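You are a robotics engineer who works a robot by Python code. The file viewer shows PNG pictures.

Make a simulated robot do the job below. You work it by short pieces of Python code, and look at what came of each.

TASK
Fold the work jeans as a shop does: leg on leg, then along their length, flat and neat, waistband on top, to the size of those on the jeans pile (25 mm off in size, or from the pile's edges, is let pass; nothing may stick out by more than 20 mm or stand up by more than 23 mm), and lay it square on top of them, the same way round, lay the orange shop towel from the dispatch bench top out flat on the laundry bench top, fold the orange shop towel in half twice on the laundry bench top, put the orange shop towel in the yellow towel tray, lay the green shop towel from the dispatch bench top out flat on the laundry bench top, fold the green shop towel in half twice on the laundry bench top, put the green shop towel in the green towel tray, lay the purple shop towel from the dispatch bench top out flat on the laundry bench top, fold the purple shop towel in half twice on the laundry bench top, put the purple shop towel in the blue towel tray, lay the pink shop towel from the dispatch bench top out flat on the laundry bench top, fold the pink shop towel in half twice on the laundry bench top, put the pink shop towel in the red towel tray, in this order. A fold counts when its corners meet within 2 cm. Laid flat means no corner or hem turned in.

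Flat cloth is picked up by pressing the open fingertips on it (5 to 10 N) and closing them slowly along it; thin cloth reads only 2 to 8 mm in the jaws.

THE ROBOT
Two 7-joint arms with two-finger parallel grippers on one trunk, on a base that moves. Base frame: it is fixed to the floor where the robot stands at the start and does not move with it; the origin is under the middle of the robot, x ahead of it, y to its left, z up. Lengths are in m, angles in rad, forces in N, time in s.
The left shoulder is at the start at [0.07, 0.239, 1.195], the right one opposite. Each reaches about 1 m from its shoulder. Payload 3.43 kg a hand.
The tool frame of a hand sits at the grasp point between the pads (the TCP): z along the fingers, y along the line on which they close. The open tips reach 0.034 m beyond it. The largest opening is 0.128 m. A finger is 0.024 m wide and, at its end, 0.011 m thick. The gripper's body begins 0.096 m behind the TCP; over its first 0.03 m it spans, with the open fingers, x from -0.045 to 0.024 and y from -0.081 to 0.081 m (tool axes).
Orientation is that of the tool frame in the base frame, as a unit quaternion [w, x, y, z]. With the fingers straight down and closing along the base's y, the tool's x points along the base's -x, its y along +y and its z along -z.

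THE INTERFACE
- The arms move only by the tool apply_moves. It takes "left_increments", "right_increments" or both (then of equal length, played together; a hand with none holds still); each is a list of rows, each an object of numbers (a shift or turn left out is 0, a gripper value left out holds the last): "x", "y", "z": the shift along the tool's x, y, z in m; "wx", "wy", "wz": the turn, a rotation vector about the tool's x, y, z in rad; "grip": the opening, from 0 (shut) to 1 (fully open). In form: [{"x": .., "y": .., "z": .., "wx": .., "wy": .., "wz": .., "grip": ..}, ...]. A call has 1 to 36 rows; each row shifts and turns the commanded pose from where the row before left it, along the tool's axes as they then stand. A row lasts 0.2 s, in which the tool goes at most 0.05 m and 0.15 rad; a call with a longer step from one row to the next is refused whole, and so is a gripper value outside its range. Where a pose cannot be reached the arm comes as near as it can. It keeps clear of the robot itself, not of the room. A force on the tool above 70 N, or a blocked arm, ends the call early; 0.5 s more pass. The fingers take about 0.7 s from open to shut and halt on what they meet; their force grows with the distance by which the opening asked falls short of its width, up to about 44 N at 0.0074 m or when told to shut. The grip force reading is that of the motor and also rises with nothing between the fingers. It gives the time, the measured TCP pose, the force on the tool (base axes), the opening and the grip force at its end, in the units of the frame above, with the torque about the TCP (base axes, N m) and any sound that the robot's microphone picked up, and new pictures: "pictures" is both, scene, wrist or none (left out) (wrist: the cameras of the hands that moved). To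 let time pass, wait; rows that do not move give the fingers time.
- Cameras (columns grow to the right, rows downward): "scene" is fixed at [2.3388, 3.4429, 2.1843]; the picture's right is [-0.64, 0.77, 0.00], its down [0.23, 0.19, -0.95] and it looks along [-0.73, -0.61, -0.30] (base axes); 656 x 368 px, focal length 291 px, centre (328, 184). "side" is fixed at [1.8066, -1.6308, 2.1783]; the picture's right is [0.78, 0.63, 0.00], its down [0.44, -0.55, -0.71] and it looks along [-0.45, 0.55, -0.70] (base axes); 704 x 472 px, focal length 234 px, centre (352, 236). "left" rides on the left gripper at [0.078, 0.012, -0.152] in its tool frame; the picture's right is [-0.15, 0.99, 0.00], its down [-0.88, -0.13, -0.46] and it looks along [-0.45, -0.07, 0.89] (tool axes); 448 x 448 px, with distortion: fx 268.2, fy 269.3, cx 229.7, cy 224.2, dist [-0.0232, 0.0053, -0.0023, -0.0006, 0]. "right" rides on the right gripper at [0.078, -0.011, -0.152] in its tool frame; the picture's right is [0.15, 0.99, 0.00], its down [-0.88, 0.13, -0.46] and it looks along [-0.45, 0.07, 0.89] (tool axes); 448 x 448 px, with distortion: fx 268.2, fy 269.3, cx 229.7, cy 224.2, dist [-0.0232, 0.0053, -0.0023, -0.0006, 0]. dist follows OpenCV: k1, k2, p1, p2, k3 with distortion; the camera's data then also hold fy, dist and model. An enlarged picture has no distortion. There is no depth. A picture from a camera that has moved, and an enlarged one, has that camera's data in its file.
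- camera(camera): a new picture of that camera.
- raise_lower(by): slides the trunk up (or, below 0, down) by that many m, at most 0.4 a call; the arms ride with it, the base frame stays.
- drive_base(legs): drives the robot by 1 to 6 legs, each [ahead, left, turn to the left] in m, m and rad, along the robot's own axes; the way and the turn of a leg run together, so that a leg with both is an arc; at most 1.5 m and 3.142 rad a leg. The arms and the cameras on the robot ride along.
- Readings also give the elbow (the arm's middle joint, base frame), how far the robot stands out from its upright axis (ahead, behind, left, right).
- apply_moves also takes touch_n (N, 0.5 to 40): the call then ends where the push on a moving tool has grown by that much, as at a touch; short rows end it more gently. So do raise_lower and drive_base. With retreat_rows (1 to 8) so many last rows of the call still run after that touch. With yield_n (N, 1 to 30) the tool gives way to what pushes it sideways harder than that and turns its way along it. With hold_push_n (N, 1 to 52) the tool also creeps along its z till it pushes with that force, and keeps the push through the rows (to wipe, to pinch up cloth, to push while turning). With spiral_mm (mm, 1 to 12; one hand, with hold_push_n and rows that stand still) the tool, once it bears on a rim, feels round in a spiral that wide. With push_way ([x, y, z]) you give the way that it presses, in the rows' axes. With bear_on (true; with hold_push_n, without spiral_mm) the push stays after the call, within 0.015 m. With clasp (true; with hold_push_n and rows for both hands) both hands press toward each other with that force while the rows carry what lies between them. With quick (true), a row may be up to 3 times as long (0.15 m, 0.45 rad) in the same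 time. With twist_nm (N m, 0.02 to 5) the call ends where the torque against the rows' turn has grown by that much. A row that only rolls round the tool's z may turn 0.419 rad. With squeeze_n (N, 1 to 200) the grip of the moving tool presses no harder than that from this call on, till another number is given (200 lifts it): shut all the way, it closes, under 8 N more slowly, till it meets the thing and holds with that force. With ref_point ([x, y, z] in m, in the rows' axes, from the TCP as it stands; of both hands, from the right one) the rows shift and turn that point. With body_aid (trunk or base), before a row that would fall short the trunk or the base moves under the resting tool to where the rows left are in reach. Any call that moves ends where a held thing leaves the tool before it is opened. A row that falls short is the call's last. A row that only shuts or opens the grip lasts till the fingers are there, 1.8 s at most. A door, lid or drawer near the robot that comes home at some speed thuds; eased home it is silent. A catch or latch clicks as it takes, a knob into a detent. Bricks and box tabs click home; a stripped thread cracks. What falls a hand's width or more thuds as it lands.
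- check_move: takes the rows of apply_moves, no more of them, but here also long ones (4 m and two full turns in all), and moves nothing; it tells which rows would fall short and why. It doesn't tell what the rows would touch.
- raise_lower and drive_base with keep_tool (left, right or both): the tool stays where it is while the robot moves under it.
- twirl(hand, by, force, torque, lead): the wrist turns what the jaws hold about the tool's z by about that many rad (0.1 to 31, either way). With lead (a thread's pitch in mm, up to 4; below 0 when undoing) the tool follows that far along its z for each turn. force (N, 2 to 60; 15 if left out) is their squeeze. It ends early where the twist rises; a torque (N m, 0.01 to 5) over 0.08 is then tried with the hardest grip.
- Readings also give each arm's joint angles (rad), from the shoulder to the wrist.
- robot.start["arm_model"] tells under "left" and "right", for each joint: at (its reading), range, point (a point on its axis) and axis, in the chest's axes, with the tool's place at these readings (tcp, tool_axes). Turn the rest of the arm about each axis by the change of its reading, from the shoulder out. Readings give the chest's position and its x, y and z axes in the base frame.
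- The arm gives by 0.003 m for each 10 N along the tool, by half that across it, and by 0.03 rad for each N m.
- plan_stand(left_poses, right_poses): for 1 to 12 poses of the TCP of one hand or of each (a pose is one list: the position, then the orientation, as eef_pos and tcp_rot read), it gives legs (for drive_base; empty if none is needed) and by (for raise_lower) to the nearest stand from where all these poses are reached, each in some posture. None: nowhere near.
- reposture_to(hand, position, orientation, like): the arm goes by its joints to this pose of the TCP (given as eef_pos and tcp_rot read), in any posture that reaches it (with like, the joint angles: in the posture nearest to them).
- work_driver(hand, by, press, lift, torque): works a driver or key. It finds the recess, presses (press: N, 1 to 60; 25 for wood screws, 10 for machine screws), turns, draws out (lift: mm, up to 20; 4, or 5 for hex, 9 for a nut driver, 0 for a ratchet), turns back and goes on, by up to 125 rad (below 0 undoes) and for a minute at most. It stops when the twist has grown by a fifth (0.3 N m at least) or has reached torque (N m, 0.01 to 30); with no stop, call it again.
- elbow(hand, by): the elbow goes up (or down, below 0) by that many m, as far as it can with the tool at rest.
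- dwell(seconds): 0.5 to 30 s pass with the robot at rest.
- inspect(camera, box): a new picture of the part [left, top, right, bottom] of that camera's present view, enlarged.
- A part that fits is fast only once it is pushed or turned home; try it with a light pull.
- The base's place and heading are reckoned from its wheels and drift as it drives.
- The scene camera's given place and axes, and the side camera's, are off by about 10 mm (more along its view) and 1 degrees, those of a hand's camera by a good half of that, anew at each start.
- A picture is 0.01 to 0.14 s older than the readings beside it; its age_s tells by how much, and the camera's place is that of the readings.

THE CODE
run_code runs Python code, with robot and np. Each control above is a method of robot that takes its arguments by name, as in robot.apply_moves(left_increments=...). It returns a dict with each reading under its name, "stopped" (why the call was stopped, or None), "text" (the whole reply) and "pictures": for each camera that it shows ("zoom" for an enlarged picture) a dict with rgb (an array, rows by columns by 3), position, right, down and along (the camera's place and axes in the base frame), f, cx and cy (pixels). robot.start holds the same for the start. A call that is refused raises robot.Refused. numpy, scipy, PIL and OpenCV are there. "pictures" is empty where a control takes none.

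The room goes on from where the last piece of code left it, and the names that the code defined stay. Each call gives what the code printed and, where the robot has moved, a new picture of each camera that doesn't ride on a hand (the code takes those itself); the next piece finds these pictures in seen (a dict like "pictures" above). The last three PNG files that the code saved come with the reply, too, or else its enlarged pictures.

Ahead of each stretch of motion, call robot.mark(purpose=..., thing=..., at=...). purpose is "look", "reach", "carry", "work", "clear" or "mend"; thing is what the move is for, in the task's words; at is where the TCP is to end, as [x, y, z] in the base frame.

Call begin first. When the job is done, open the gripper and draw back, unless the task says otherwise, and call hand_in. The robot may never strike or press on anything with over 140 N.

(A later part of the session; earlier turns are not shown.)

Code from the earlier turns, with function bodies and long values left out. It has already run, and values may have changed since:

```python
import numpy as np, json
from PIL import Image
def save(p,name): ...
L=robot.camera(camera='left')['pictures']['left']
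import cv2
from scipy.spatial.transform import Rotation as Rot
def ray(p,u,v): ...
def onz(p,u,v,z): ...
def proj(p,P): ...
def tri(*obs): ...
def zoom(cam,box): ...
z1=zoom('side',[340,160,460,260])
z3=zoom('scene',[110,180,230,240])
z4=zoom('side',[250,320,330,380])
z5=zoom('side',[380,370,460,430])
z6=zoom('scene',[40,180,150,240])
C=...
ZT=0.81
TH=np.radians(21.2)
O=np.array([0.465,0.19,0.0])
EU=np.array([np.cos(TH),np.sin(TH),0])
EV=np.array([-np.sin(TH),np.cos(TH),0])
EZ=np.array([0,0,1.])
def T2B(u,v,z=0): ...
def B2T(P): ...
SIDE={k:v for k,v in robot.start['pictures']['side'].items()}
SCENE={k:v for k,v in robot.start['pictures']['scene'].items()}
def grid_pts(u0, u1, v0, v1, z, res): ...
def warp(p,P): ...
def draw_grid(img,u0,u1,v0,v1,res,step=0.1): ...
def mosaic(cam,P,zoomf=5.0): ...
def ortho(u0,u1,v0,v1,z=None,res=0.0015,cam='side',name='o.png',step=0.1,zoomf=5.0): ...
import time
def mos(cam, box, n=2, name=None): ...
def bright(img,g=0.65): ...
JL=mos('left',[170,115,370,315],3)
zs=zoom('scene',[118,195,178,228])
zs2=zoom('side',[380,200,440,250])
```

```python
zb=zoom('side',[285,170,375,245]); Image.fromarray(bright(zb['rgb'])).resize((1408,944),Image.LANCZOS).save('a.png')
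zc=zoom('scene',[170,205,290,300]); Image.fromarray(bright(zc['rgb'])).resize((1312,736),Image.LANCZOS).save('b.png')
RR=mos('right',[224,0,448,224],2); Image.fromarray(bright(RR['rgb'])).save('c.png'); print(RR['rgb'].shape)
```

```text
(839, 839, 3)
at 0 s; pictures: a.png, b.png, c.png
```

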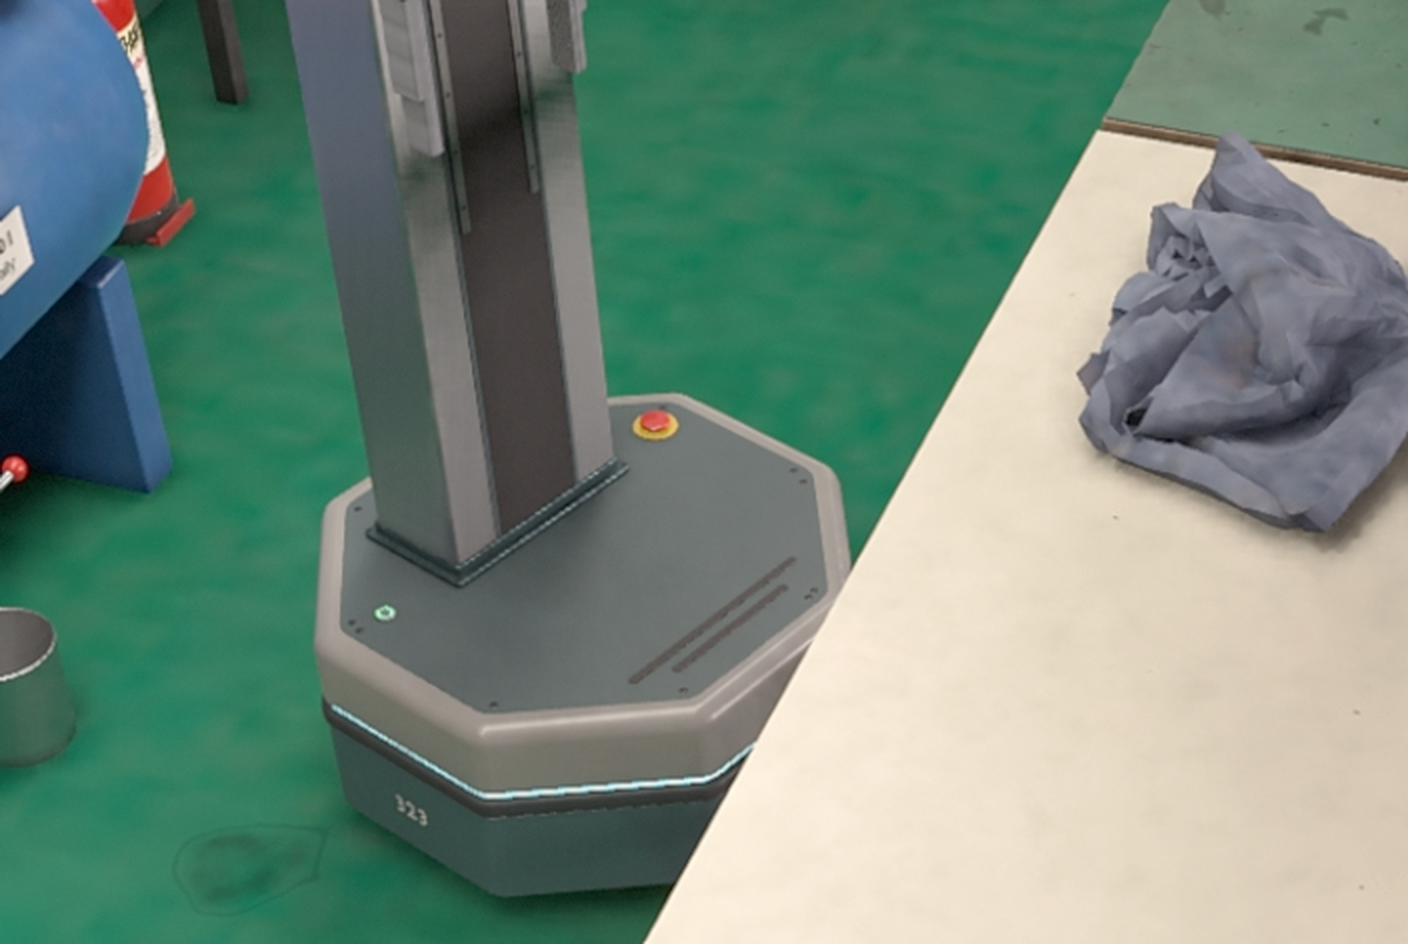

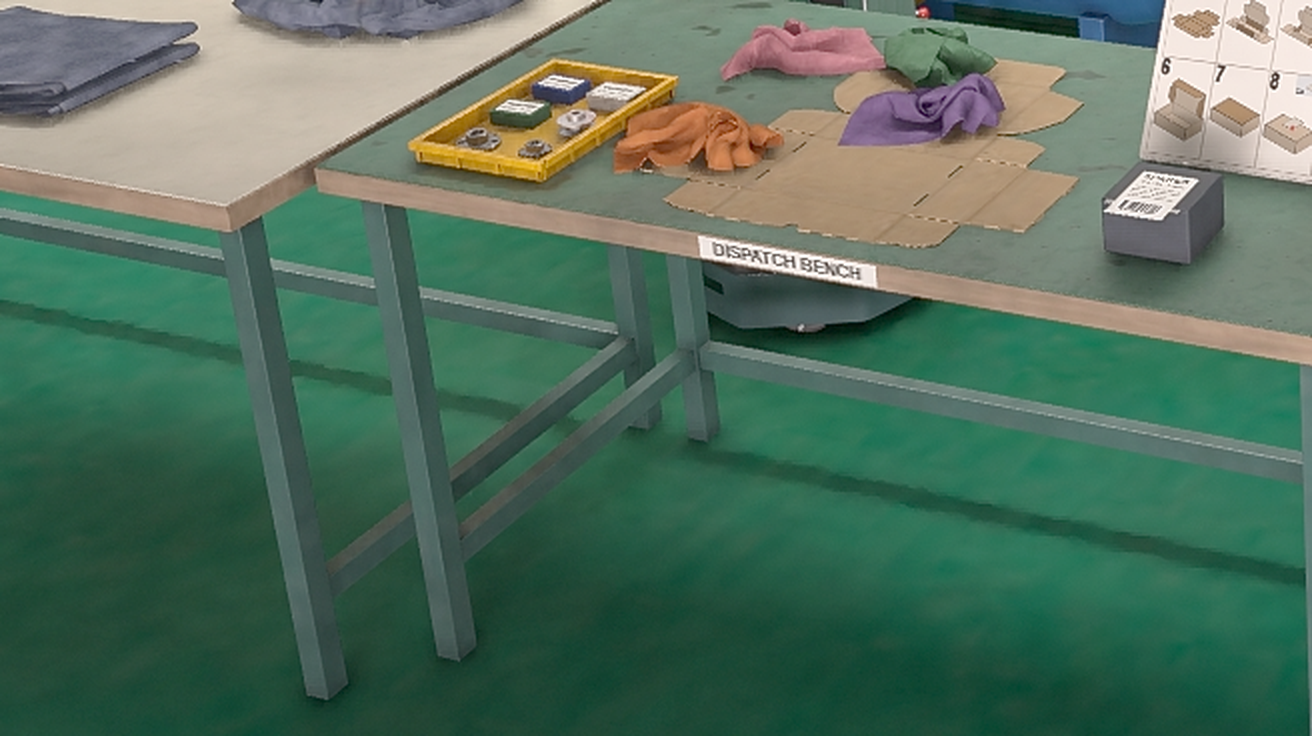

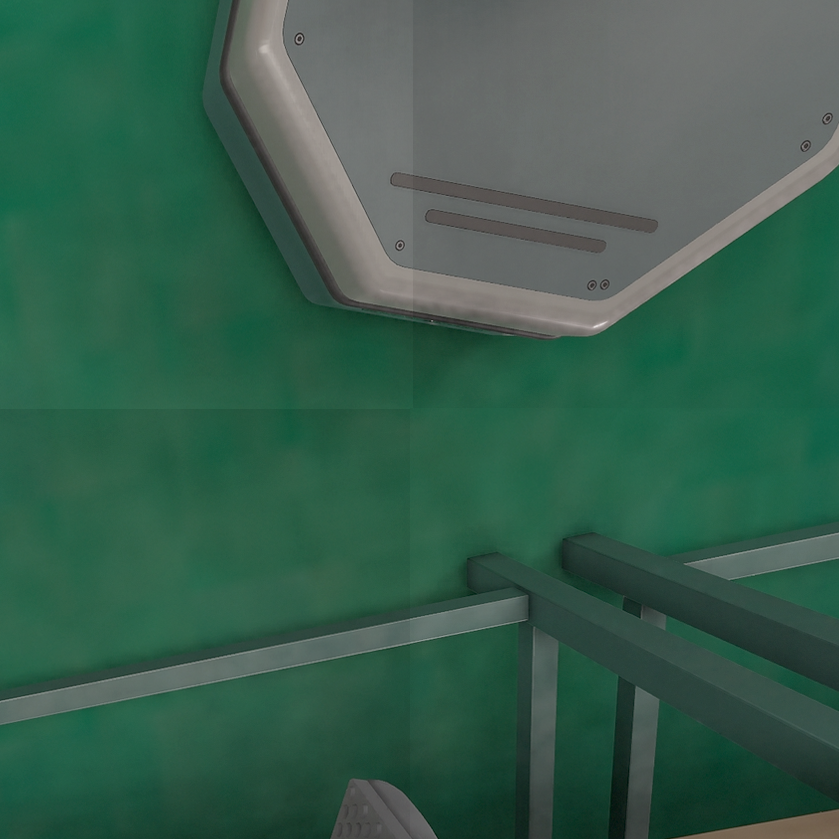

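```python
print('foot',B2T(onz(RR,468,558,0)),B2T(onz(RR,468,588,0)),B2T(onz(RR,562,540,0)))
for z in (0.18,0.2,0.22,0.25):
    print(z,'rail',B2T(onz(RR,528,595,z)),B2T(onz(RR,0,701,z)))
print('base',tri((RR,400,245),(zb,683/2,690/2)),tri((RR,299,39),(zb,493/2,704/2)))
for z in (0.2,0.25): print(onz(RR,345,306,z),onz(RR,555,338,z),onz(RR,220,75,z))
print('robot in table frame',B2T([0,0,0]))
AM=robot.start['arm_model']
def rotm(ax,a): return Rot.from_rotvec(np.array(ax)/np.linalg.norm(ax)*a).as_matrix()
def fk(hand,q,full=False):
    m=AM[hand]; Rm=np.eye(3); t=np.zeros(3); pts=[];axs=[]
    for i in range(7):
        p=Rm@np.array(m['point'][i])+t; a=Rm@np.array(m['axis'][i]); pts.append(p); axs.append(a)
        Ri=rotm(a,q[i]-m['at'][i]); Rm=Ri@Rm; t=Ri@(t-p)+p
    P=Rm@np.array(m['tcp'])+t; A=Rm@np.array(m['tool_axes']).T
    return (P,A,np.array(pts),np.array(axs)) if full else (P,A)
print(fk('left',robot.start['left_joint angles']))
print(fk('left',np.zeros(7),True)); print(fk('right',np.zeros(7),True))
```

```text
foot [ 0.056389   -0.03673742  0.        ] [ 0.09547365 -0.03761261  0.        ] [0.05986511 0.08061898 0.        ]
0.18 rail [ 0.06028974 -0.04084039  0.18      ] [ 0.05075063 -0.64926916  0.18      ]
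0.2 rail [ 0.05342818 -0.04966816  0.2       ] [ 0.04405763 -0.64734636  0.2       ]
0.22 rail [ 0.04656663 -0.05849593  0.22      ] [ 0.03736463 -0.64542356  0.22      ]
0.25 rail [ 0.0362743  -0.07173759  0.25      ] [ 0.02732512 -0.64253935  0.25      ]
base (array([ 0.22610508, -0.11433774,  0.24161218]), [0.0207, 0.0207]) (array([ 0.08858702, -0.24186353,  0.22858041]), [0.0197, 0.0197])
[ 0.28956256 -0.11981712  0.2       ] [0.28595724 0.09428993 0.2       ] [ 0.12944761 -0.28390924  0.2       ]
[ 0.29248717 -0.13387787  0.25      ] [0.28904397 0.0706012  0.25      ] [ 0.13957228 -0.29059108  0.25      ]
robot in table frame [-0.50223924 -0.0089861   0.        ]
(array([ 0.58244313, -0.02226089, -0.00128865]), array([[-9.99993490e-01, -5.47375746e-04,  7.05940514e-03],
       [-6.42426702e-04,  1.00000167e+00, -1.28325801e-03],
       [-7.05879649e-03, -1.28713007e-03, -9.99995509e-01]]))
(array([ 0.06915566,  0.23967712, -1.00088781]), array([[-1.00001256e+00, -5.57730851e-05,  3.47613338e-03],
       [-1.47723771e-04,  1.00000116e+00, -1.72018915e-03],
       [-3.47610520e-03, -1.72036141e-03, -1.00001373e+00]]), array([[ 6.57000000e-02,  1.65300000e-01,  3.00000000e-04],
       [ 6.57280413e-02,  2.41399935e-01,  1.61896162e-04],
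       [ 6.61928642e-02,  2.41170159e-01, -1.28442307e-01],
       [ 9.98322349e-02,  2.40689780e-01, -4.28122040e-01],
       [ 6.75574059e-02,  2.40429577e-01, -5.35989772e-01],
       [ 6.83049711e-02,  2.40038902e-01, -7.64884941e-01],
       [ 6.85305785e-02,  2.39972178e-01, -8.19885347e-01]]), array([[ 0.00000000e+00, -1.00000000e+00,  1.70000000e-03],
       [ 1.00000702e+00, -1.51979643e-05,  3.58355043e-03],
       [-3.55743979e-03,  1.72038042e-03,  1.00000014e+00],
       [ 5.95984307e-05, -9.99983718e-01,  1.68822420e-03],
       [-3.52412266e-03,  1.71136564e-03,  9.99990291e-01],
       [ 8.77397392e-05, -9.99994179e-01,  1.67460114e-03],
       [-3.47613338e-03,  1.72018915e-03,  1.00001373e+00]]))
(array([ 0.06940992, -0.23890135, -0.99994856]), array([[-1.00001117e+00, -1.26195562e-04,  3.55141632e-03],
       [-1.19478117e-04,  1.00000100e+00, -1.59854138e-03],
       [-3.55206228e-03, -1.59661195e-03, -1.00001203e+00]]), array([[ 0.0657    , -0.1613    ,  0.0009    ],
       [ 0.06570508, -0.2374    ,  0.00100044],
       [ 0.06621179, -0.2376143 , -0.12757964],
       [ 0.09994295, -0.23807904, -0.42726937],
       [ 0.06769289, -0.23824917, -0.53508942],
       [ 0.06846978, -0.23865762, -0.76394582],
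       [ 0.068735  , -0.2386921 , -0.81894635]]), array([[ 0.00000000e+00, -1.00000000e+00,  1.70000000e-03],
       [-9.99946866e-01,  5.89878812e-06, -3.60071287e-03],
       [ 3.64312579e-03, -1.68063506e-03, -9.99972021e-01],
       [ 1.96264300e-05, -9.99997291e-01,  1.61792727e-03],
       [ 3.50097659e-03, -1.67287733e-03, -1.00003352e+00],
       [ 3.74373618e-05, -1.00000205e+00,  1.59173847e-03],
       [ 3.55141632e-03, -1.59854138e-03, -1.00001203e+00]]))
at 0 s; pictures: none, as the robot has not moved
```

```python
def q2R(q): return Rot.from_quat([q[1],q[2],q[3],q[0]]).as_matrix()
def R2q(Rm):
    x,y,z,w=Rot.from_matrix(Rm).as_quat(); return [float(w),float(x),float(y),float(z)]
S=dict(robot.start)
def pose(h): return np.array(S[h+'_eef_pos'],float),q2R(S[h+'_tcp_rot'])
def tips(h):
    p,Rm=pose(h); o=S[h+'_opening']/2+0.0055
    return [p+Rm@np.array([0,s*o,0.034]) for s in (-1,1)]
ims=[];ZZ={}
for cam,base in (('side',SIDE),('scene',SCENE)):
    for h in ('left','right'):
        c=proj(base,pose(h)[0]); H,W=base['rgb'].shape[:2]
        w,hh=W/12,H/12
        p=zoom(cam,[c[0]-w/2,c[1]-hh/2,c[0]+w/2,c[1]+hh/2]); ZZ[cam,h]=p
        im=bright(p['rgb']).copy()
        for t in tips(h):
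            u,v=proj(p,t); print(cam,h,t,round(u,1),round(v,1)); cv2.circle(im,(int(u),int(v)),2,(255,0,0),-1)
        pad=np.zeros((472,704,3),np.uint8); pad[:im.shape[0],:im.shape[1]]=im; ims.append(pad)
Image.fromarray(np.vstack([np.hstack(ims[:2]),np.hstack(ims[2:])])).save('a.png')
```

```text
side left [ 0.5897     -0.09538186  1.15486117] 301.1 318.1
side left [0.5897     0.04351786 1.15513897] 411.7 251.0
side right [ 0.4325     -0.48928186  1.12736097] 295.7 321.2
side right [ 0.4325     -0.35018214  1.12763917] 431.1 244.1
scene left [ 0.5897     -0.09538186  1.15486117] 309.0 209.7
scene left [0.5897     0.04351786 1.15513897] 375.6 232.4
scene right [ 0.4325     -0.48928186  1.12736097] 305.0 205.3
scene right [ 0.4325     -0.35018214  1.12763917] 364.9 224.7
at 0 s; pictures: a.png
```

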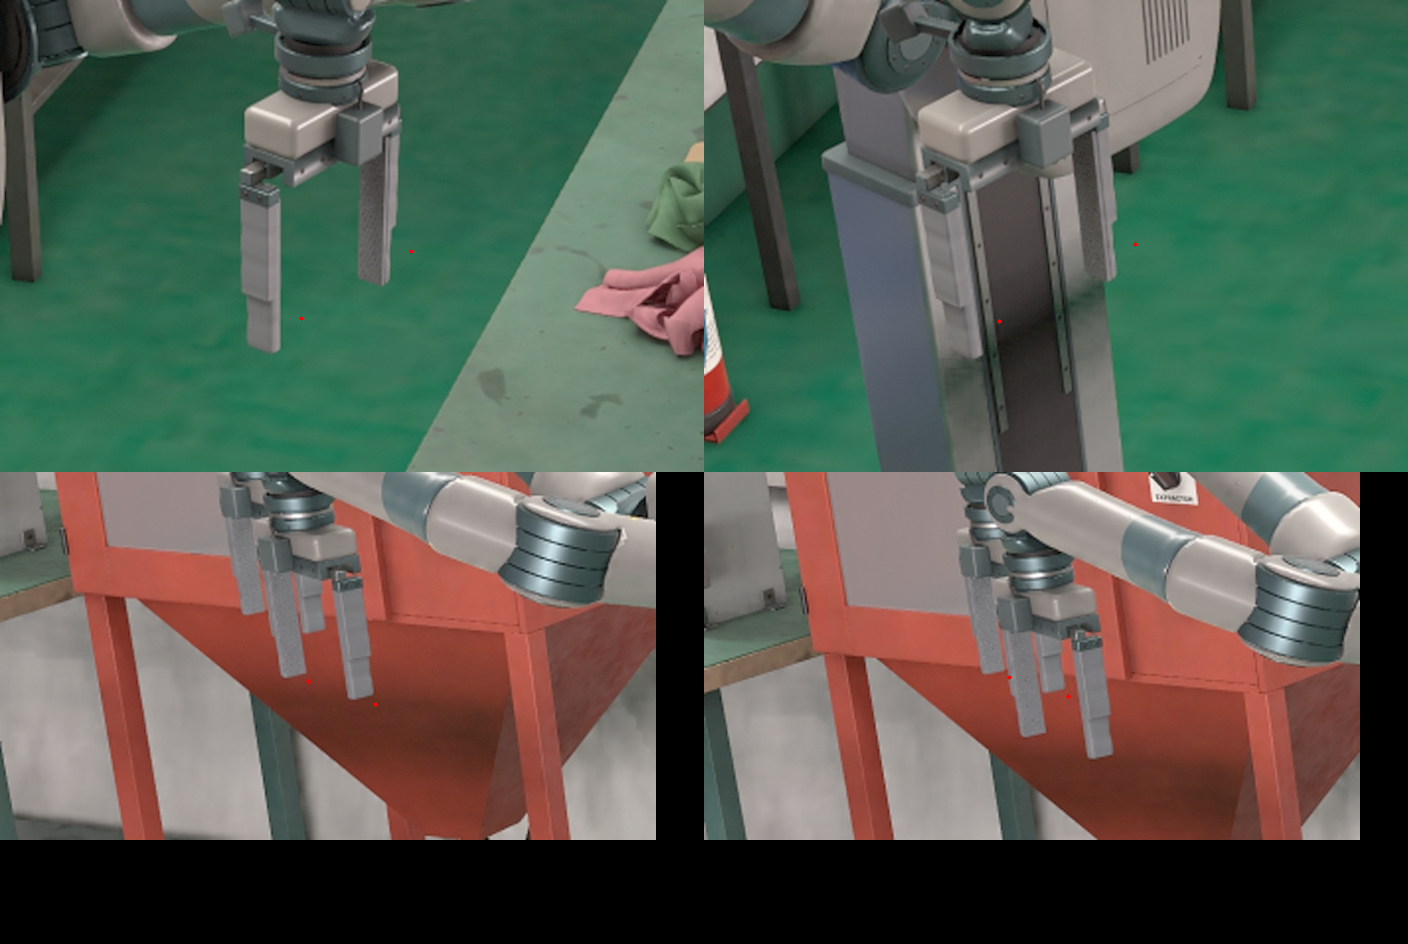

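```python
from scipy.optimize import least_squares
def adj(p,x):
    q=dict(p); Rm=Rot.from_rotvec(x[:3]).as_matrix()
    for k in ('right','down','along'): q[k]=Rm@np.array(p[k])
    q['position']=np.array(p['position'])+x[3:6]; return q
tl,tr=tips('left'),tips('right')
KN=[('side',ZZ['side','left'],tl[0],(264,347)),('side',ZZ['side','left'],tl[1],(374,280)),('side',ZZ['side','right'],tr[0],(258,354)),('side',ZZ['side','right'],tr[1],(395,276)),
('scene',ZZ['scene','left'],tl[0],(294,202)),('scene',ZZ['scene','left'],tl[1],(360,223)),('scene',ZZ['scene','right'],tr[0],(288,199)),('scene',ZZ['scene','right'],tr[1],(348,217))]
CO=[(0,'side',z1,(169,96)),(0,'scene',z3,(640,143)),(1,'side',z1,(543,158)),(1,'scene',z3,(354,303)),(2,'side',z5,(358,306)),(2,'scene',z6,(78,183)),(3,'side',z4,(163,249)),(3,'scene',z6,(476,56))]
FL=[]
def corners(t):
    x,y,z,th,D,Ln=t; eu=np.array([np.cos(th),np.sin(th),0]); ev=np.array([-np.sin(th),np.cos(th),0]); o=np.array([x,y,z])
    return [o,o+D*eu,o+D*eu-Ln*ev,o-Ln*ev]
def res(x):
    X={'side':x[:6],'scene':x[6:12]}; cs=corners(x[12:18]); r=[]
    for c,p,P,uv in KN: r+=list((proj(adj(p,X[c]),P)-uv)/p['f']/0.0007)
    for i,c,p,uv in CO: r+=list((proj(adj(p,X[c]),cs[i])-uv)/p['f']/0.0007)
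    for c in X: r+=list(X[c][:3]/0.017)+list(X[c][3:]/0.012)
    return np.array(r)
sol=least_squares(res,np.r_[np.zeros(12),0.465,0.2,0.81,TH,0.845,1.88])
print(np.round(sol.x,4)); print(np.round(sol.fun,1))
cov=np.linalg.inv(sol.jac.T@sol.jac); print(np.round(np.sqrt(np.diag(cov)),4))
print(onz(L,372,35,sol.x[14]))
```

```text
[ 3.200e-03  5.500e-03 -1.050e-02  4.700e-03  1.090e-02  6.100e-03
 -3.000e-03 -1.100e-02 -6.800e-03 -1.000e-03 -3.100e-03 -1.800e-03
  4.715e-01  2.314e-01  8.189e-01  3.583e-01  8.448e-01  1.891e+00]
[-0.4  0.1 -0.2 -0.4  0.6  0.  -0.2 -0.2 -0.5  0.2  0.   0.6 -0.1 -0.3
  0.1  0.   0.3  0.   0.3  0.1 -0.1  0.3  0.  -0.4  0.1 -0.1 -0.   0.1
 -0.1  0.1  0.1 -0.3  0.2  0.3 -0.6  0.4  0.9  0.5 -0.2 -0.6 -0.4 -0.1
 -0.3 -0.2]
[0.0019 0.0026 0.0026 0.0059 0.0055 0.0045 0.0015 0.0023 0.0022 0.0093
 0.0094 0.0079 0.0022 0.0029 0.0019 0.0025 0.0026 0.0047]
[0.47118357 0.22449746 0.81885058]
at 0 s; pictures: none, as the robot has not moved
```

```python
CAL={'side':sol.x[:6].copy(),'scene':sol.x[6:12].copy()}
WO=np.array([sol.x[12],sol.x[13],0]); WTH=sol.x[15]; ZT=0.819
def Rz(a): return Rot.from_euler('z',a).as_matrix()
def Ry(a): return Rot.from_euler('y',a).as_matrix()
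def Rx(a): return Rot.from_euler('x',a).as_matrix()
REG={'o':WO.copy(),'th':WTH}   # bench frame in the robot's reckoned base frame
def B2T(P): return Rz(-REG['th'])@(np.asarray(P,float)-REG['o'])
def T2B(P): return Rz(REG['th'])@np.asarray(P,float)+REG['o']
HCAL={'left':np.zeros(6),'right':np.zeros(6)}
def conv(p,cam):
    if cam in CAL:
        q=adj(p,CAL[cam]); Rm=Rz(-WTH); o=WO
    else:
        q=dict(p); A=np.array([p['right'],p['down'],p['along']]).T; x=HCAL[cam]
        q['raw']=(Rz(-REG['th'])@(np.array(p['position'])-REG['o']),Rz(-REG['th'])@A)
        q=adj(q,np.r_[A@x[:3],A@x[3:]]); Rm=Rz(-REG['th']); o=REG['o']
    q['position']=Rm@(np.array(q['position'])-o)
    for k in ('right','down','along'): q[k]=Rm@np.array(q[k])
    q['cam']=cam
    return q
def zoom(cam,box): return conv(robot.inspect(camera=cam,box=[int(round(b)) for b in box])['pictures']['zoom'],cam)
def cam_(cam): return conv(robot.camera(camera=cam)['pictures'][cam],cam)
SIDE=conv(robot.start['pictures']['side'],'side'); SCENE=conv(robot.start['pictures']['scene'],'scene')
def grid_pts(u0,u1,v0,v1,z,res):
    us=u1-res*(np.arange(int(round((u1-u0)/res)))+0.5); vs=v1-res*(np.arange(int(round((v1-v0)/res)))+0.5)
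    U,V=np.meshgrid(us,vs,indexing='ij'); return np.stack([U,V,np.full_like(U,z)],-1)
def mosaic(cam,P,zoomf=5.0):
    base={'side':SIDE,'scene':SCENE}.get(cam) or cam_(cam)
    H,W=base['rgb'].shape[:2]
    uv=proj(base,P); ok=(uv[...,0]>0)&(uv[...,0]<W)&(uv[...,1]>0)&(uv[...,1]<H)
    out=np.zeros(P.shape[:2]+(3,),np.uint8)
    if not ok.any(): return out
    x0,x1=max(0,uv[ok][:,0].min()-2),min(W,uv[ok][:,0].max()+2); y0,y1=max(0,uv[ok][:,1].min()-2),min(H,uv[ok][:,1].max()+2)
    tw,th=int(W/zoomf),int(H/zoomf)
    nx=max(1,int(np.ceil((x1-x0-6)/(tw-6)))); ny=max(1,int(np.ceil((y1-y0-6)/(th-6))))
    for yy in (np.linspace(y0,y1-th,ny) if ny>1 else [(y0+y1-th)/2]):
        for xx in (np.linspace(x0,x1-tw,nx) if nx>1 else [(x0+x1-tw)/2]):
            xx=int(np.clip(xx,0,W-tw));yy=int(np.clip(yy,0,H-th))
            if not ((uv[...,0]>xx)&(uv[...,0]<xx+tw)&(uv[...,1]>yy)&(uv[...,1]<yy+th)).any(): continue
            p=zoom(cam,[xx,yy,xx+tw,yy+th]); im,m=warp(p,P); out[m]=im[m]
    return out
def ortho(u0,u1,v0,v1,z=None,res=0.0015,cam='side',name='o.png',step=0.1,zoomf=5.0,g=0.75):
    z=ZT if z is None else z
    P=grid_pts(u0,u1,v0,v1,z,res)
    img=mosaic(cam,P,zoomf) if isinstance(cam,str) else (lambda a:a[0]*a[1][...,None])(warp(cam,P)).astype(np.uint8)
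    out=draw_grid(bright(img,g),u0,u1,v0,v1,res,step)
    if name: Image.fromarray(out).save(name)
    return out
R0=np.array([[-1,0,0],[0,1,0],[0,0,-1.]])
def ori(yaw=0,tilt=0,roll=0,spin=0):
    # degrees. yaw about z; tilt>0 points the fingers ahead; roll>0 points them to the left; spin about the fingers
    return Rz(np.radians(yaw))@Rx(np.radians(roll))@Ry(-np.radians(tilt))@R0@Rz(np.radians(spin))
def pose(h): return B2T(S[h+'_eef_pos']),Rz(-REG['th'])@q2R(S[h+'_tcp_rot'])
def tip(h):
    p,Rm=pose(h); return p+0.034*Rm[:,2]
def base():
    x,y,th=S['robot x, y, heading']; p=B2T([x,y,0]); return np.array([p[0],p[1],th-REG['th']])
def upd(r):
    for k,v in r.items():
        if k!='pictures': S[k]=v
    if r.get('stopped'): print('STOPPED:',r['stopped'])
    return r
def st(hs=('left','right')):
    for h in hs:
        p,Rm=pose(h)
        print(h,'tip',np.round(tip(h),3),'z',np.round(Rm[:,2],2),'y',np.round(Rm[:,1],2),'F',np.round(Rz(-REG['th'])@np.array(S[h+'_contact_force']),1),'open',S[h+'_opening'],'gf',S[h+'_grip_force'],'q',np.round(S[h+'_joint angles'],2).tolist(),'elb',np.round(B2T(S[h+'_elbow']),2))
    print('base',np.round(base(),3),'chest z',S['chest position'][2],'t',S['time'])
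def mark(purpose,thing,at): robot.mark(purpose=purpose,thing=thing,at=[float(x) for x in T2B(at)])
def drive(u,v,hd=0,**kw):
    b=base(); th=np.radians(hd)-b[2]; d=(Rz(-b[2])@np.array([u-b[0],v-b[1],0]))[:2]
    if abs(th)>1e-4:
        V=np.array([[np.sin(th),-(1-np.cos(th))],[1-np.cos(th),np.sin(th)]])/th; d=np.linalg.solve(V,d)
    return upd(robot.drive_base(legs=[[float(d[0]),float(d[1]),float(th)]],**kw))
print(base())
mark('reach','work jeans',[0.23,-0.55,1.19])
t0=time.time(); r=drive(-0.36,-0.55,0); print(time.time()-t0); print(r['text']); st()
```

```text
[-0.5239851  -0.05165227 -0.35627374]
5.990424633026123
time: 3.8
left_eef_pos: [0.8923, -0.2139, 1.1886]
left_tcp_rot: [-0.001, -0.182, 0.983, 0.0]
left_contact_force: [-0.3, 0.1, 0.4]
left_moment: [0.0, -0.03, 0.02]
left_opening: 0.1279
left_grip_force: 0.0
left_joint angles: [1.873, 0.169, -1.381, 1.424, -1.302, 1.845, -1.82]
left_elbow: [0.6739, 0.0313, 1.3284]
right_eef_pos: [0.8864, -0.6389, 1.1618]
right_tcp_rot: [0.0, -0.18, 0.984, 0.0]
right_contact_force: [-0.3, -0.1, -0.6]
right_moment: [-0.02, 0.0, 0.01]
right_opening: 0.1281
right_grip_force: 0.0
right_joint angles: [-0.175, 2.135, 0.38, 2.084, -1.005, 1.44, -2.506]
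right_elbow: [0.6725, -0.9074, 1.4251]
trunk travel left (down, up): [-0.675, 0.265]
robot x, y, heading: [0.3301, -0.4022, 0.367]
stands out: [0.639, 0.299, 0.352, 0.685]
chest position: [0.3377, -0.4017, 1.1949]
chest axes: [[0.9341, 0.357, -0.0034], [-0.357, 0.9341, 0.0014], [0.0037, -0.0001, 1.0]]
left tip [ 0.238 -0.565  1.155] z [-0.  0. -1.] y [-0.01  1.    0.  ] F [-0.2  0.2  0.4] open 0.1279 gf 0.0 q [1.87, 0.17, -1.38, 1.42, -1.3, 1.84, -1.82] elb [ 0.12 -0.26  1.33]
right tip [ 0.083 -0.961  1.128] z [ 0.  0. -1.] y [-0.  1.  0.] F [-0.3  0.  -0.6] open 0.1281 gf 0.0 q [-0.18, 2.13, 0.38, 2.08, -1.0, 1.44, -2.51] elb [-0.21 -1.14  1.43]
base [-0.355 -0.544  0.009] chest z 1.1949 t 3.8
at 4 s; pictures: scene, side
```

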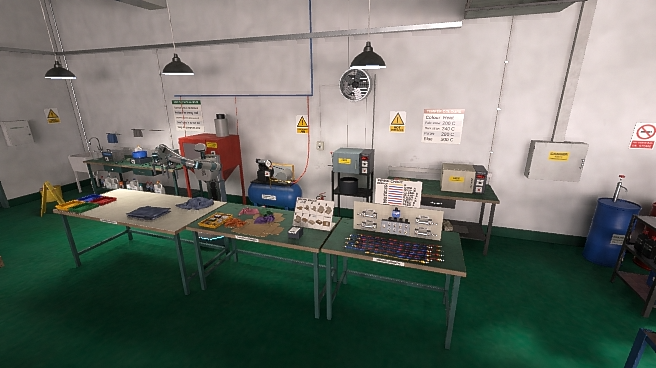

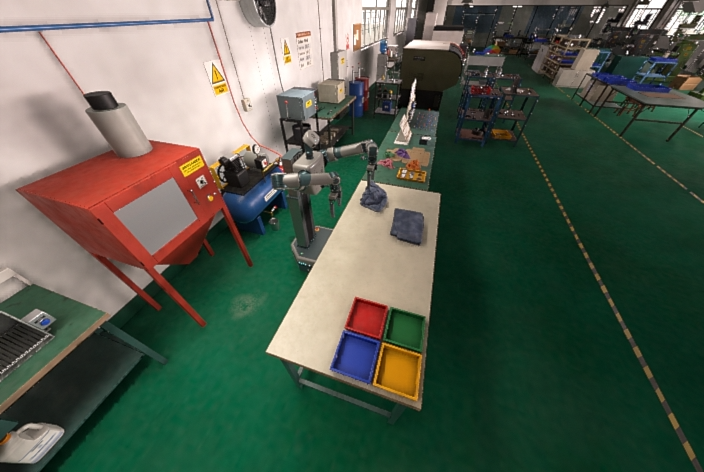

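```python
def finger_edges(h):
    p,Rm=pose(h); o=S[h+'_opening']/2; E=[]
    for s in (-1,1):
        c=[p+Rm@np.array([x,s*(o+y),0.034]) for x,y in ((-.012,0),(.012,0),(.012,.011),(-.012,.011))]
        for i in range(4): E.append((c[i],c[(i+1)%4]))
    return E
def overlay(p,hs=('left','right'),g=0.7,sc=1):
    im=bright(p['rgb'],g).copy()
    if sc!=1: im=cv2.resize(im,None,fx=sc,fy=sc,interpolation=cv2.INTER_CUBIC)
    for h in hs:
        for a,b in finger_edges(h):
            A=proj(p,a)*sc-0.5;B=proj(p,b)*sc-0.5
            if abs(A).max()<5000 and abs(B).max()<5000: cv2.line(im,tuple((A*16).astype(int)),tuple((B*16).astype(int)),(255,0,0),1,cv2.LINE_AA,4)
    return im
def zoom_at(cam,P,zf=6):
    b={'side':SIDE,'scene':SCENE}.get(cam) or cam_(cam); H,W=b['rgb'].shape[:2]; c=proj(b,P); w,hh=W/zf,H/zf
    x0=np.clip(c[0]-w/2,0,W-w); y0=np.clip(c[1]-hh/2,0,H-hh)
    return zoom(cam,[x0,y0,x0+w,y0+hh])
def crop(p,P,w,h=None):
    h=h or w; c=proj(p,P); H,W=p['rgb'].shape[:2]; x0=int(np.clip(c[0]-w/2,0,W-w)); y0=int(np.clip(c[1]-h/2,0,H-h))
    q=dict(p); q['rgb']=p['rgb'][y0:y0+h,x0:x0+w]; q['cx']=p['cx']-x0; q['cy']=p['cy']-y0; return q
def tipviews(name='t.png',hs=('left','right')):
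    global TV; TV={}; ims=[]
    for cam in ('side','scene'):
        for h in hs:
            p=crop(zoom_at(cam,tip(h),12),tip(h),300); TV[cam,h]=p; ims.append(overlay(p,(h,)))
    Image.fromarray(np.hstack(ims)).save(name)
tipviews()
L=cam_('left');R=cam_('right')
Image.fromarray(np.hstack([overlay(L,('left',),sc=2),overlay(R,('right',),sc=2)])).save('lr.png')
```

```text
at 4 s; pictures: t.png, lr.png
```

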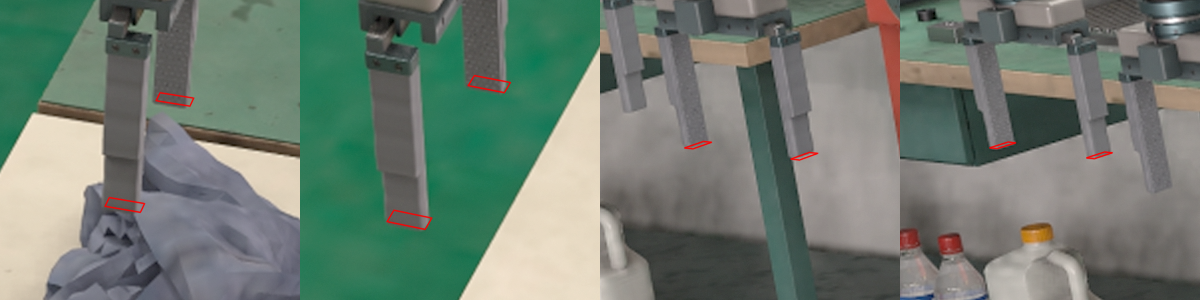

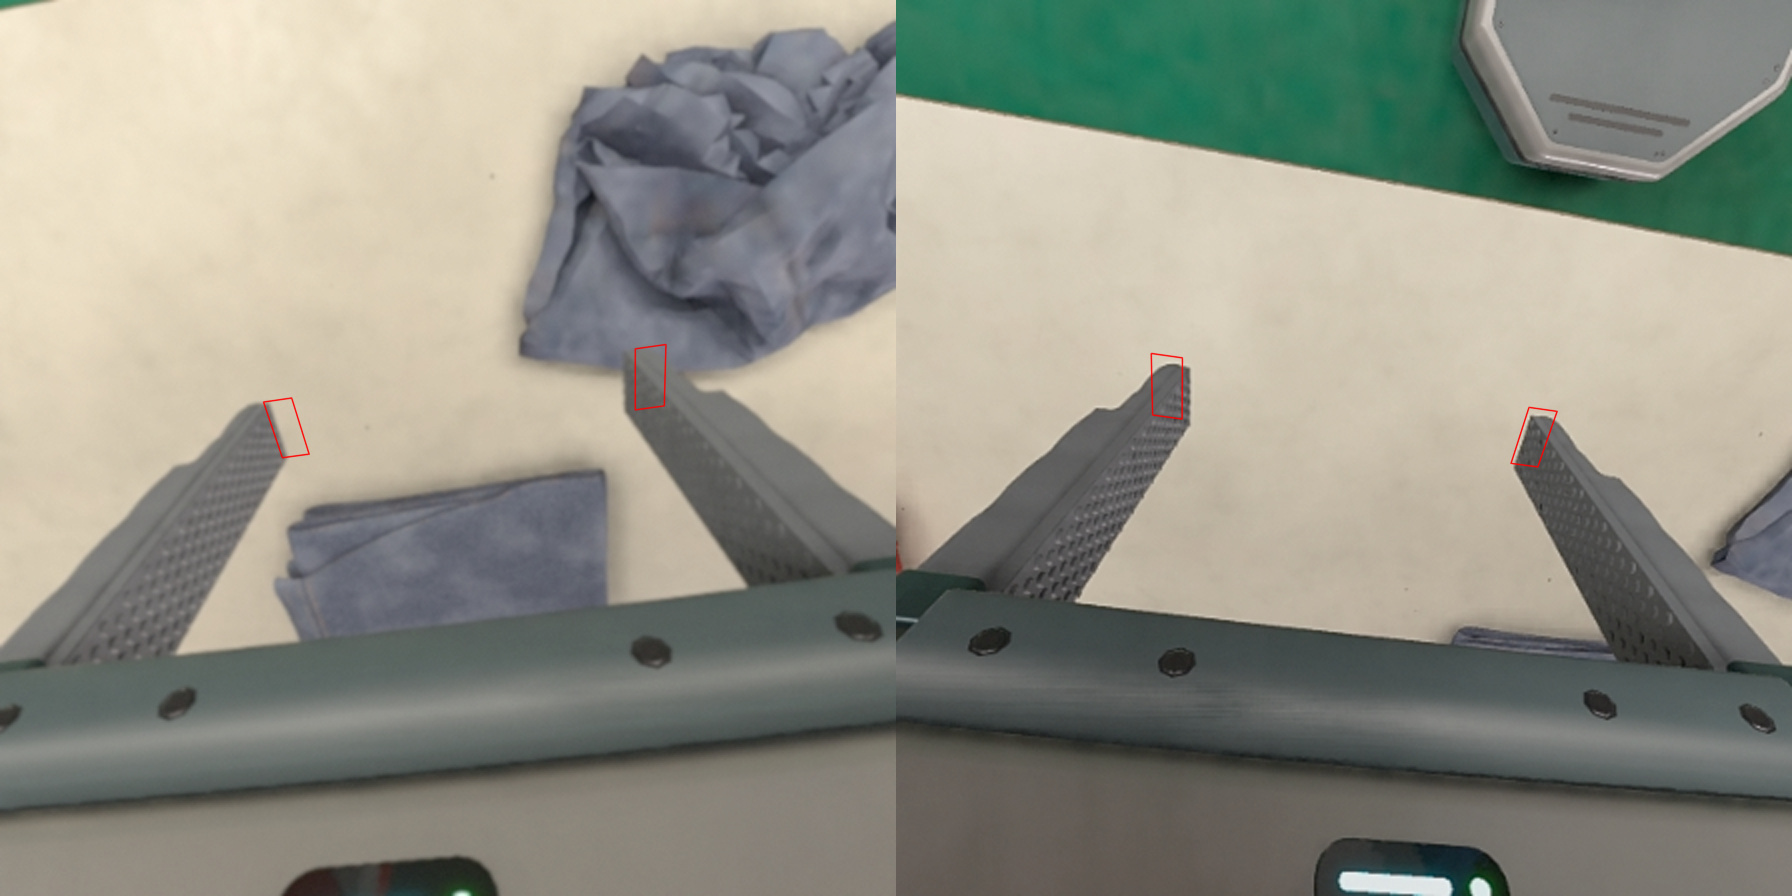

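```python
A=ortho(-0.05,0.6,-1.3,-0.2,res=0.001,name='a.png',zoomf=5)
B=ortho(-0.05,0.6,-1.3,-0.2,res=0.001,name='b.png',cam='left',zoomf=2)
Cc=ortho(-0.05,0.6,-1.3,-0.2,res=0.001,name='c.png',cam='right',zoomf=2)
```

```text
at 4 s; pictures: a.png, b.png, c.png
```

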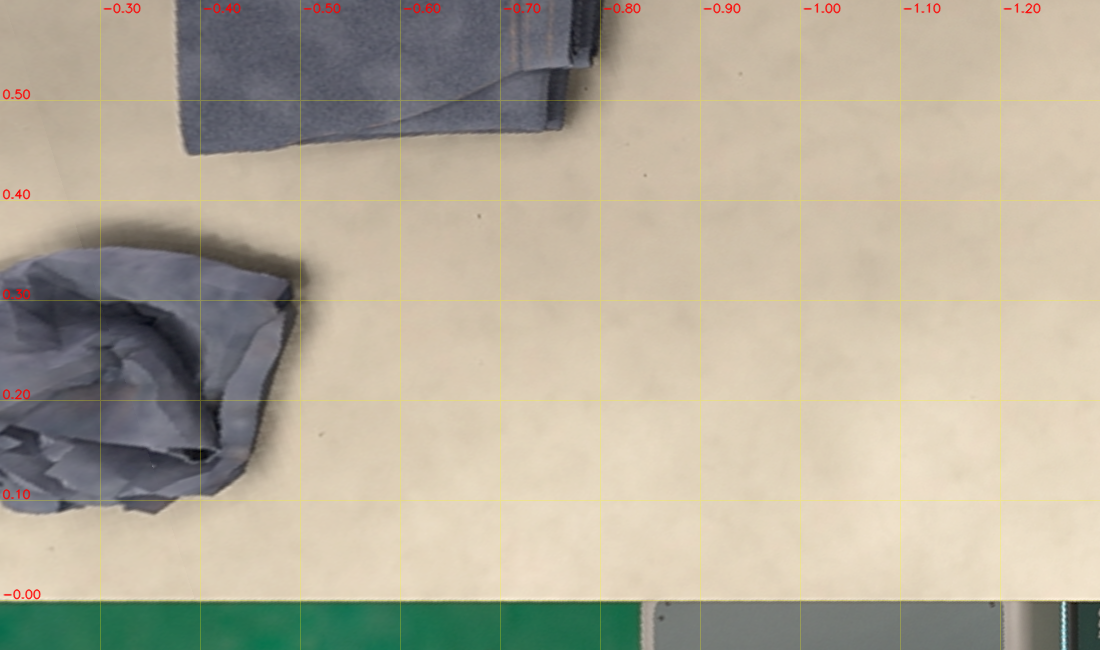

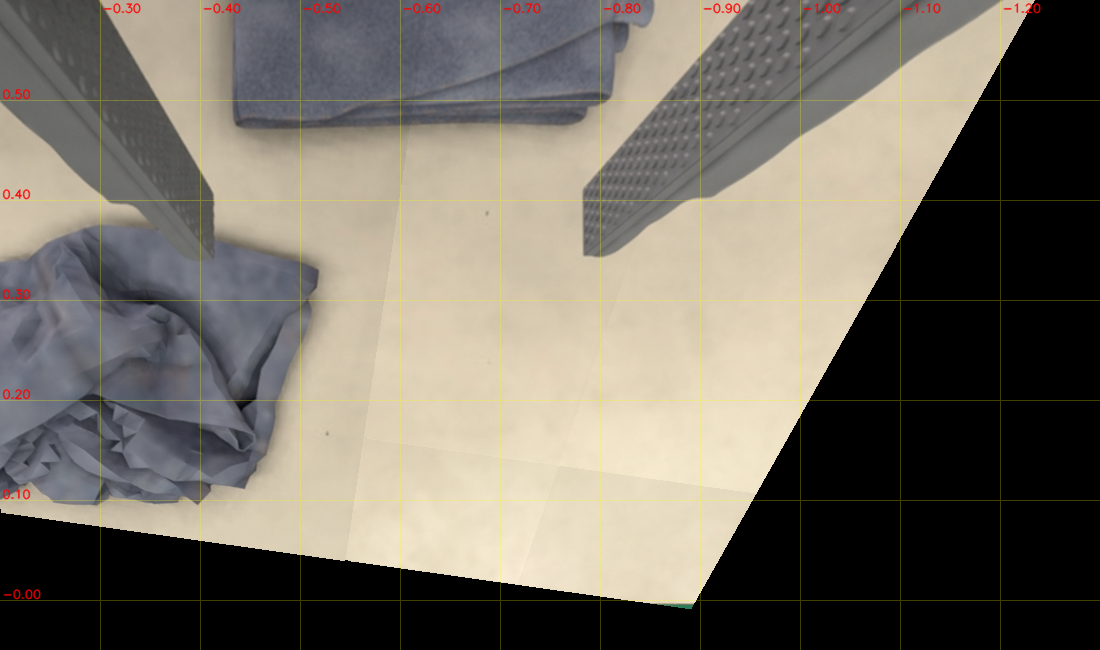

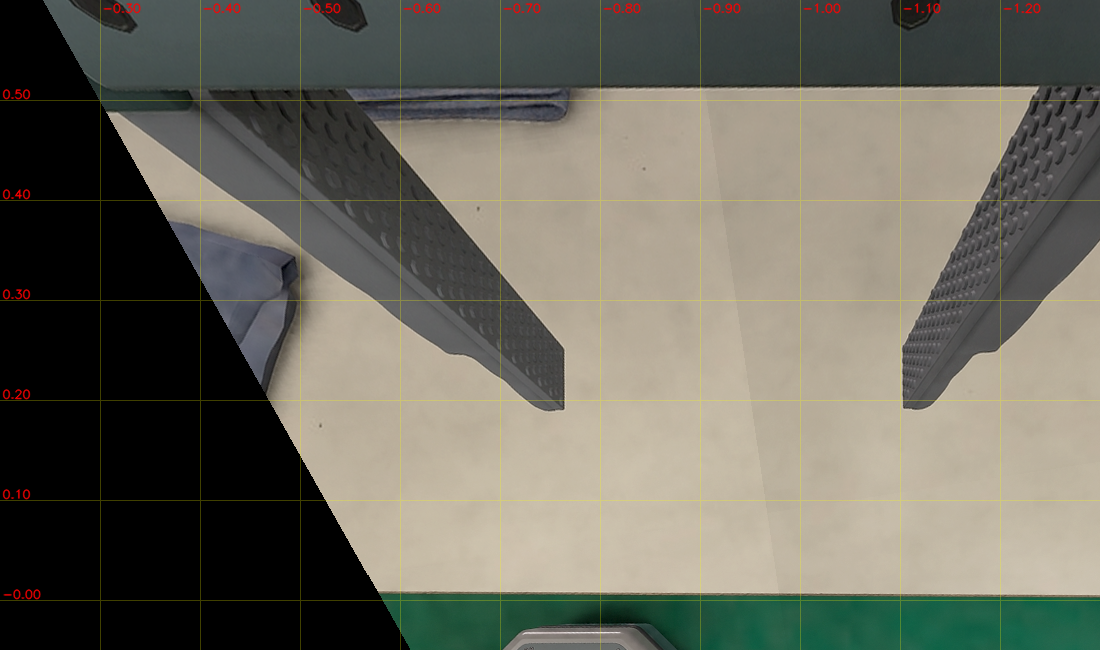

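```python
def inner_mid(h,s):
    p,Rm=pose(h); return p+Rm@np.array([0,s*S[h+'_opening']/2,0.034])
def fit_hand(h,p,obs):
    A=np.array([p['right'],p['down'],p['along']]).T
    def rs(x):
        q=adj(p,np.r_[A@x[:3],A@x[3:]]); r=[]
        for P,uv,sg in obs: r+=list((proj(q,P)-uv)/sg)
        return np.r_[r,x[:3]/0.01,x[3:]/0.006]
    s=least_squares(rs,np.zeros(6)); print(h,np.round(s.x,4),np.round(s.fun,1)); return s.x
SPECK=[(0.384,-0.679),(0.166,-0.521),(0.425,-0.845)]
P3=lambda a,z=None: np.array([a[0],a[1],ZT if z is None else z])
ol=[(inner_mid('left',-1),np.array([278,430])/2,0.7),(inner_mid('left',1),np.array([625,381.5])/2,0.7),
    (P3(SPECK[0]),proj(L,P3((0.387,-0.687))),1.0),(P3(SPECK[1]),proj(L,P3((0.167,-0.527))),1.0)]
orr=[(inner_mid('right',-1),np.array([294.5,396.5])/2,0.7),(inner_mid('right',1),np.array([627,442.5])/2,0.7)]+[(P3(SPECK[i]),proj(R,P3(a)),1.0) for i,a in enumerate([(0.391,-0.678),(0.175,-0.520),(0.431,-0.844)])]
HCAL['left']=fit_hand('left',L,ol); HCAL['right']=fit_hand('right',R,orr)
def mos(cam,box,n=2,name=None,g=0.7):
    x0,y0,x1,y1=box; base_=cam_(cam); H,W=base_['rgb'].shape[:2]
    tiles=[]; xs=np.linspace(x0,x1,n+1); ys=np.linspace(y0,y1,n+1)
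    for j in range(n):
        for i in range(n): tiles.append(zoom(cam,[max(0,xs[i]-3),max(0,ys[j]-3),min(W,xs[i+1]+3),min(H,ys[j+1]+3)]))
    f=tiles[0]['f']; s=f/base_['f']; Wd,Hd=int((x1-x0)*s),int((y1-y0)*s)
    v=dict(position=tiles[0]['position'],right=tiles[0]['right'],down=tiles[0]['down'],along=tiles[0]['along'],f=f,cx=(base_['cx']-x0)*s,cy=(base_['cy']-y0)*s)
    U,V=np.meshgrid(np.arange(Wd)+0.5,np.arange(Hd)+0.5)
    P=v['position']+((U-v['cx'])/f)[...,None]*v['right']+((V-v['cy'])/f)[...,None]*v['down']+v['along']
    out=np.zeros((Hd,Wd,3),np.uint8)
    for t in tiles:
        im,m=warp(t,P); out[m]=im[m]
    v['rgb']=out
    if name: Image.fromarray(bright(out,g)).save(name)
    return v
JL2=mos('left',[250,0,448,198],2,'a.png')
PL=mos('left',[125,190,315,380],2,'b.png')
JS=zoom_at('side',[0.22,-0.3,0.87],12); Image.fromarray(bright(JS['rgb'])).save('c.png')
```

```text
left [ 0.0084  0.0007 -0.0004  0.006   0.0002  0.0073] [ 0.4 -0.1 -0.2  0.2 -0.2  0.3 -0.  -0.6  0.8  0.1 -0.   1.   0.   1.2]
right [ 0.0072  0.0043 -0.0035 -0.003  -0.0009 -0.0028] [ 0.1 -0.4 -0.1  0.5  0.   0.1  0.3 -0.8 -0.1  0.3  0.7  0.4 -0.3 -0.5
 -0.2 -0.5]
at 4 s; pictures: a.png, b.png, c.png
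```

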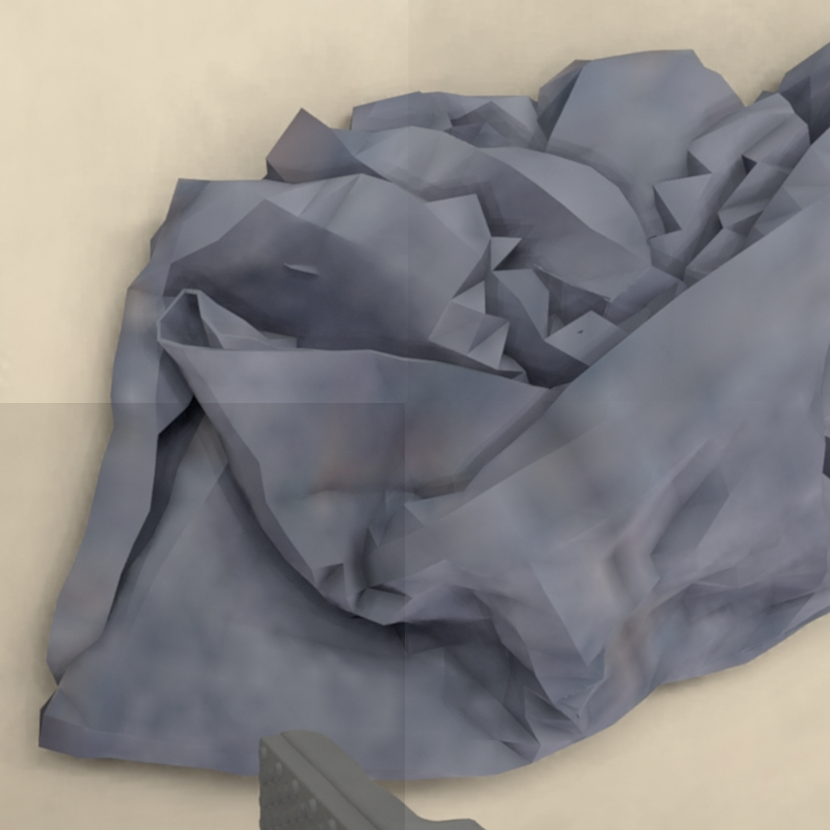

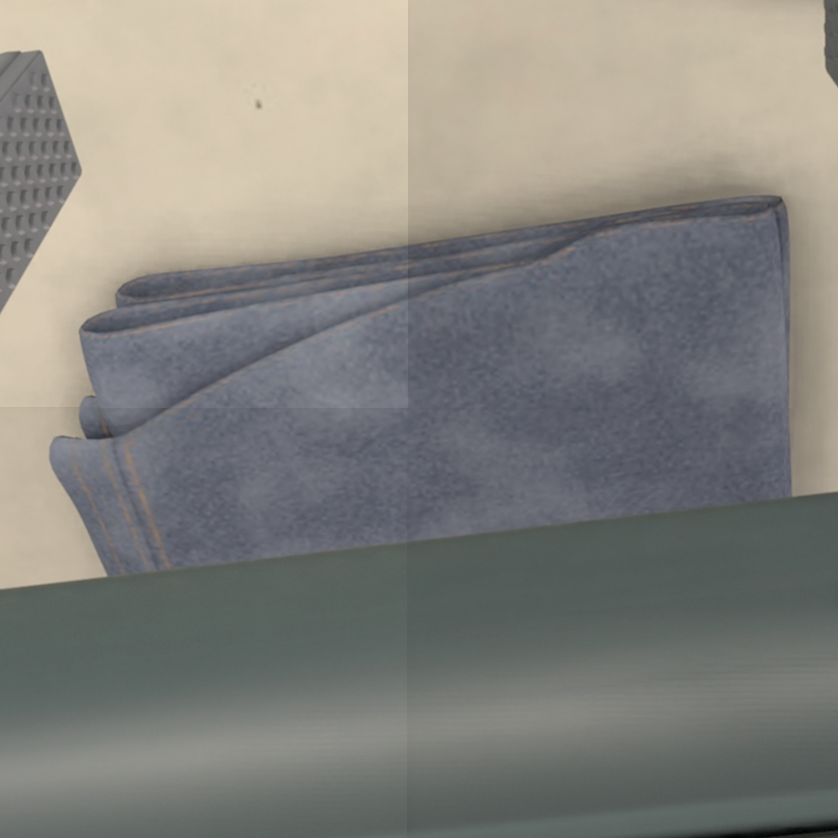

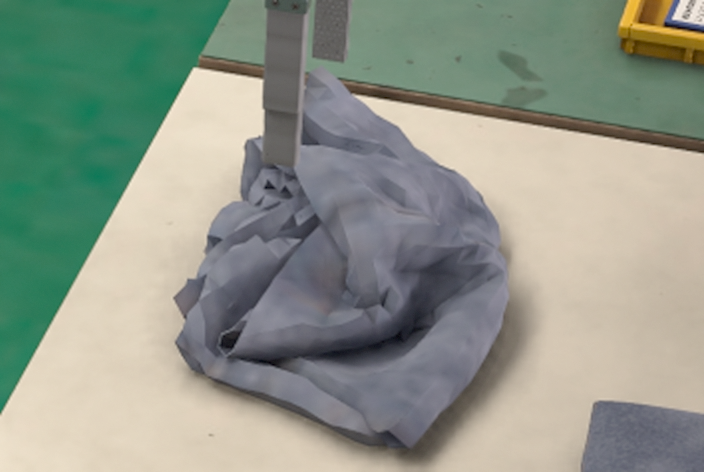

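```python
print('loop top',tri((JL2,190,292),(JS,220,339)))
print('corner',tri((JL2,160,338),(JS,224,355)))
print('edge end',tri((JL2,556,388),(JS,318,225)))
print('fold',tri((JL2,385,623),(JS,385,335)))
print('hem corner',tri((JL2,40,745),(JS,411,447)))
print('spike',tri((JL2,303,108),(JS,175,300)))
PS=zoom('side',[380,200,440,250])
print('pile near left',tri((PL,779,203),(PS,417/2,158/2)))
print('pile near right',tri((PL,82,332),(PS,328/2,628/2)))
print('pile waist near',tri((PL,51,445),(PS,463/2,706/2)))
PSc=zoom('scene',[118,195,178,228])
print('pile waist far',tri((PSc,168/2,416/2),(PS,921/2,802/2)))
print('pile far left',tri((PSc,783/2,460/2),(PS,918/2,238/2)))
print('pile near left',tri((PSc,1150/2,292/2),(PS,417/2,158/2)))
print('pile lower far left',tri((PSc,745/2,540/2),(PS,966/2,306/2)))
a=mos('left',[275,55,345,125],1); b=crop(zoom_at('side',[0.17,-0.43,0.87],24),[0.17,-0.43,0.87],448)
Image.fromarray(np.hstack([cv2.resize(bright(a['rgb']),(448,448)),bright(b['rgb'])])).save('a.png'); A1,B1=a,b; print(a['rgb'].shape)
```

```text
loop top (array([ 0.15037894, -0.44441517,  0.85375893]), [0.0006, 0.0006])
corner (array([ 0.1607243 , -0.45618264,  0.84883488]), [0.004, 0.004])
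edge end (array([ 0.19867438, -0.32793083,  0.89690938]), [0.0009, 0.0009])
fold (array([ 0.2777406 , -0.36652261,  0.83686979]), [0.011, 0.011])
hem corner (array([ 0.32192981, -0.51359317,  0.83777387]), [0.0009, 0.0009])
spike (array([ 0.10005977, -0.40290691,  0.8524071 ]), [0.0, 0.0])
pile near left (array([ 0.4488746 , -0.44156232,  0.85863279]), [0.0004, 0.0004])
pile near right (array([ 0.47342842, -0.78104383,  0.85721861]), [0.0007, 0.0007])
pile waist near (array([ 0.5376084 , -0.8148172 ,  0.86034908]), [0.0003, 0.0003])
pile waist far (array([ 0.72979335, -0.8164631 ,  0.86225452]), [0.0011, 0.0011])
pile far left (array([ 0.68796231, -0.44402619,  0.86898539]), [0.0, 0.0])
pile near left (array([ 0.45038002, -0.45122891,  0.86584704]), [0.0005, 0.0005])
pile lower far left (array([ 0.71677504, -0.44575891,  0.83654998]), [0.0006, 0.0006])
(406, 406, 3)
at 4 s; pictures: a.png
```

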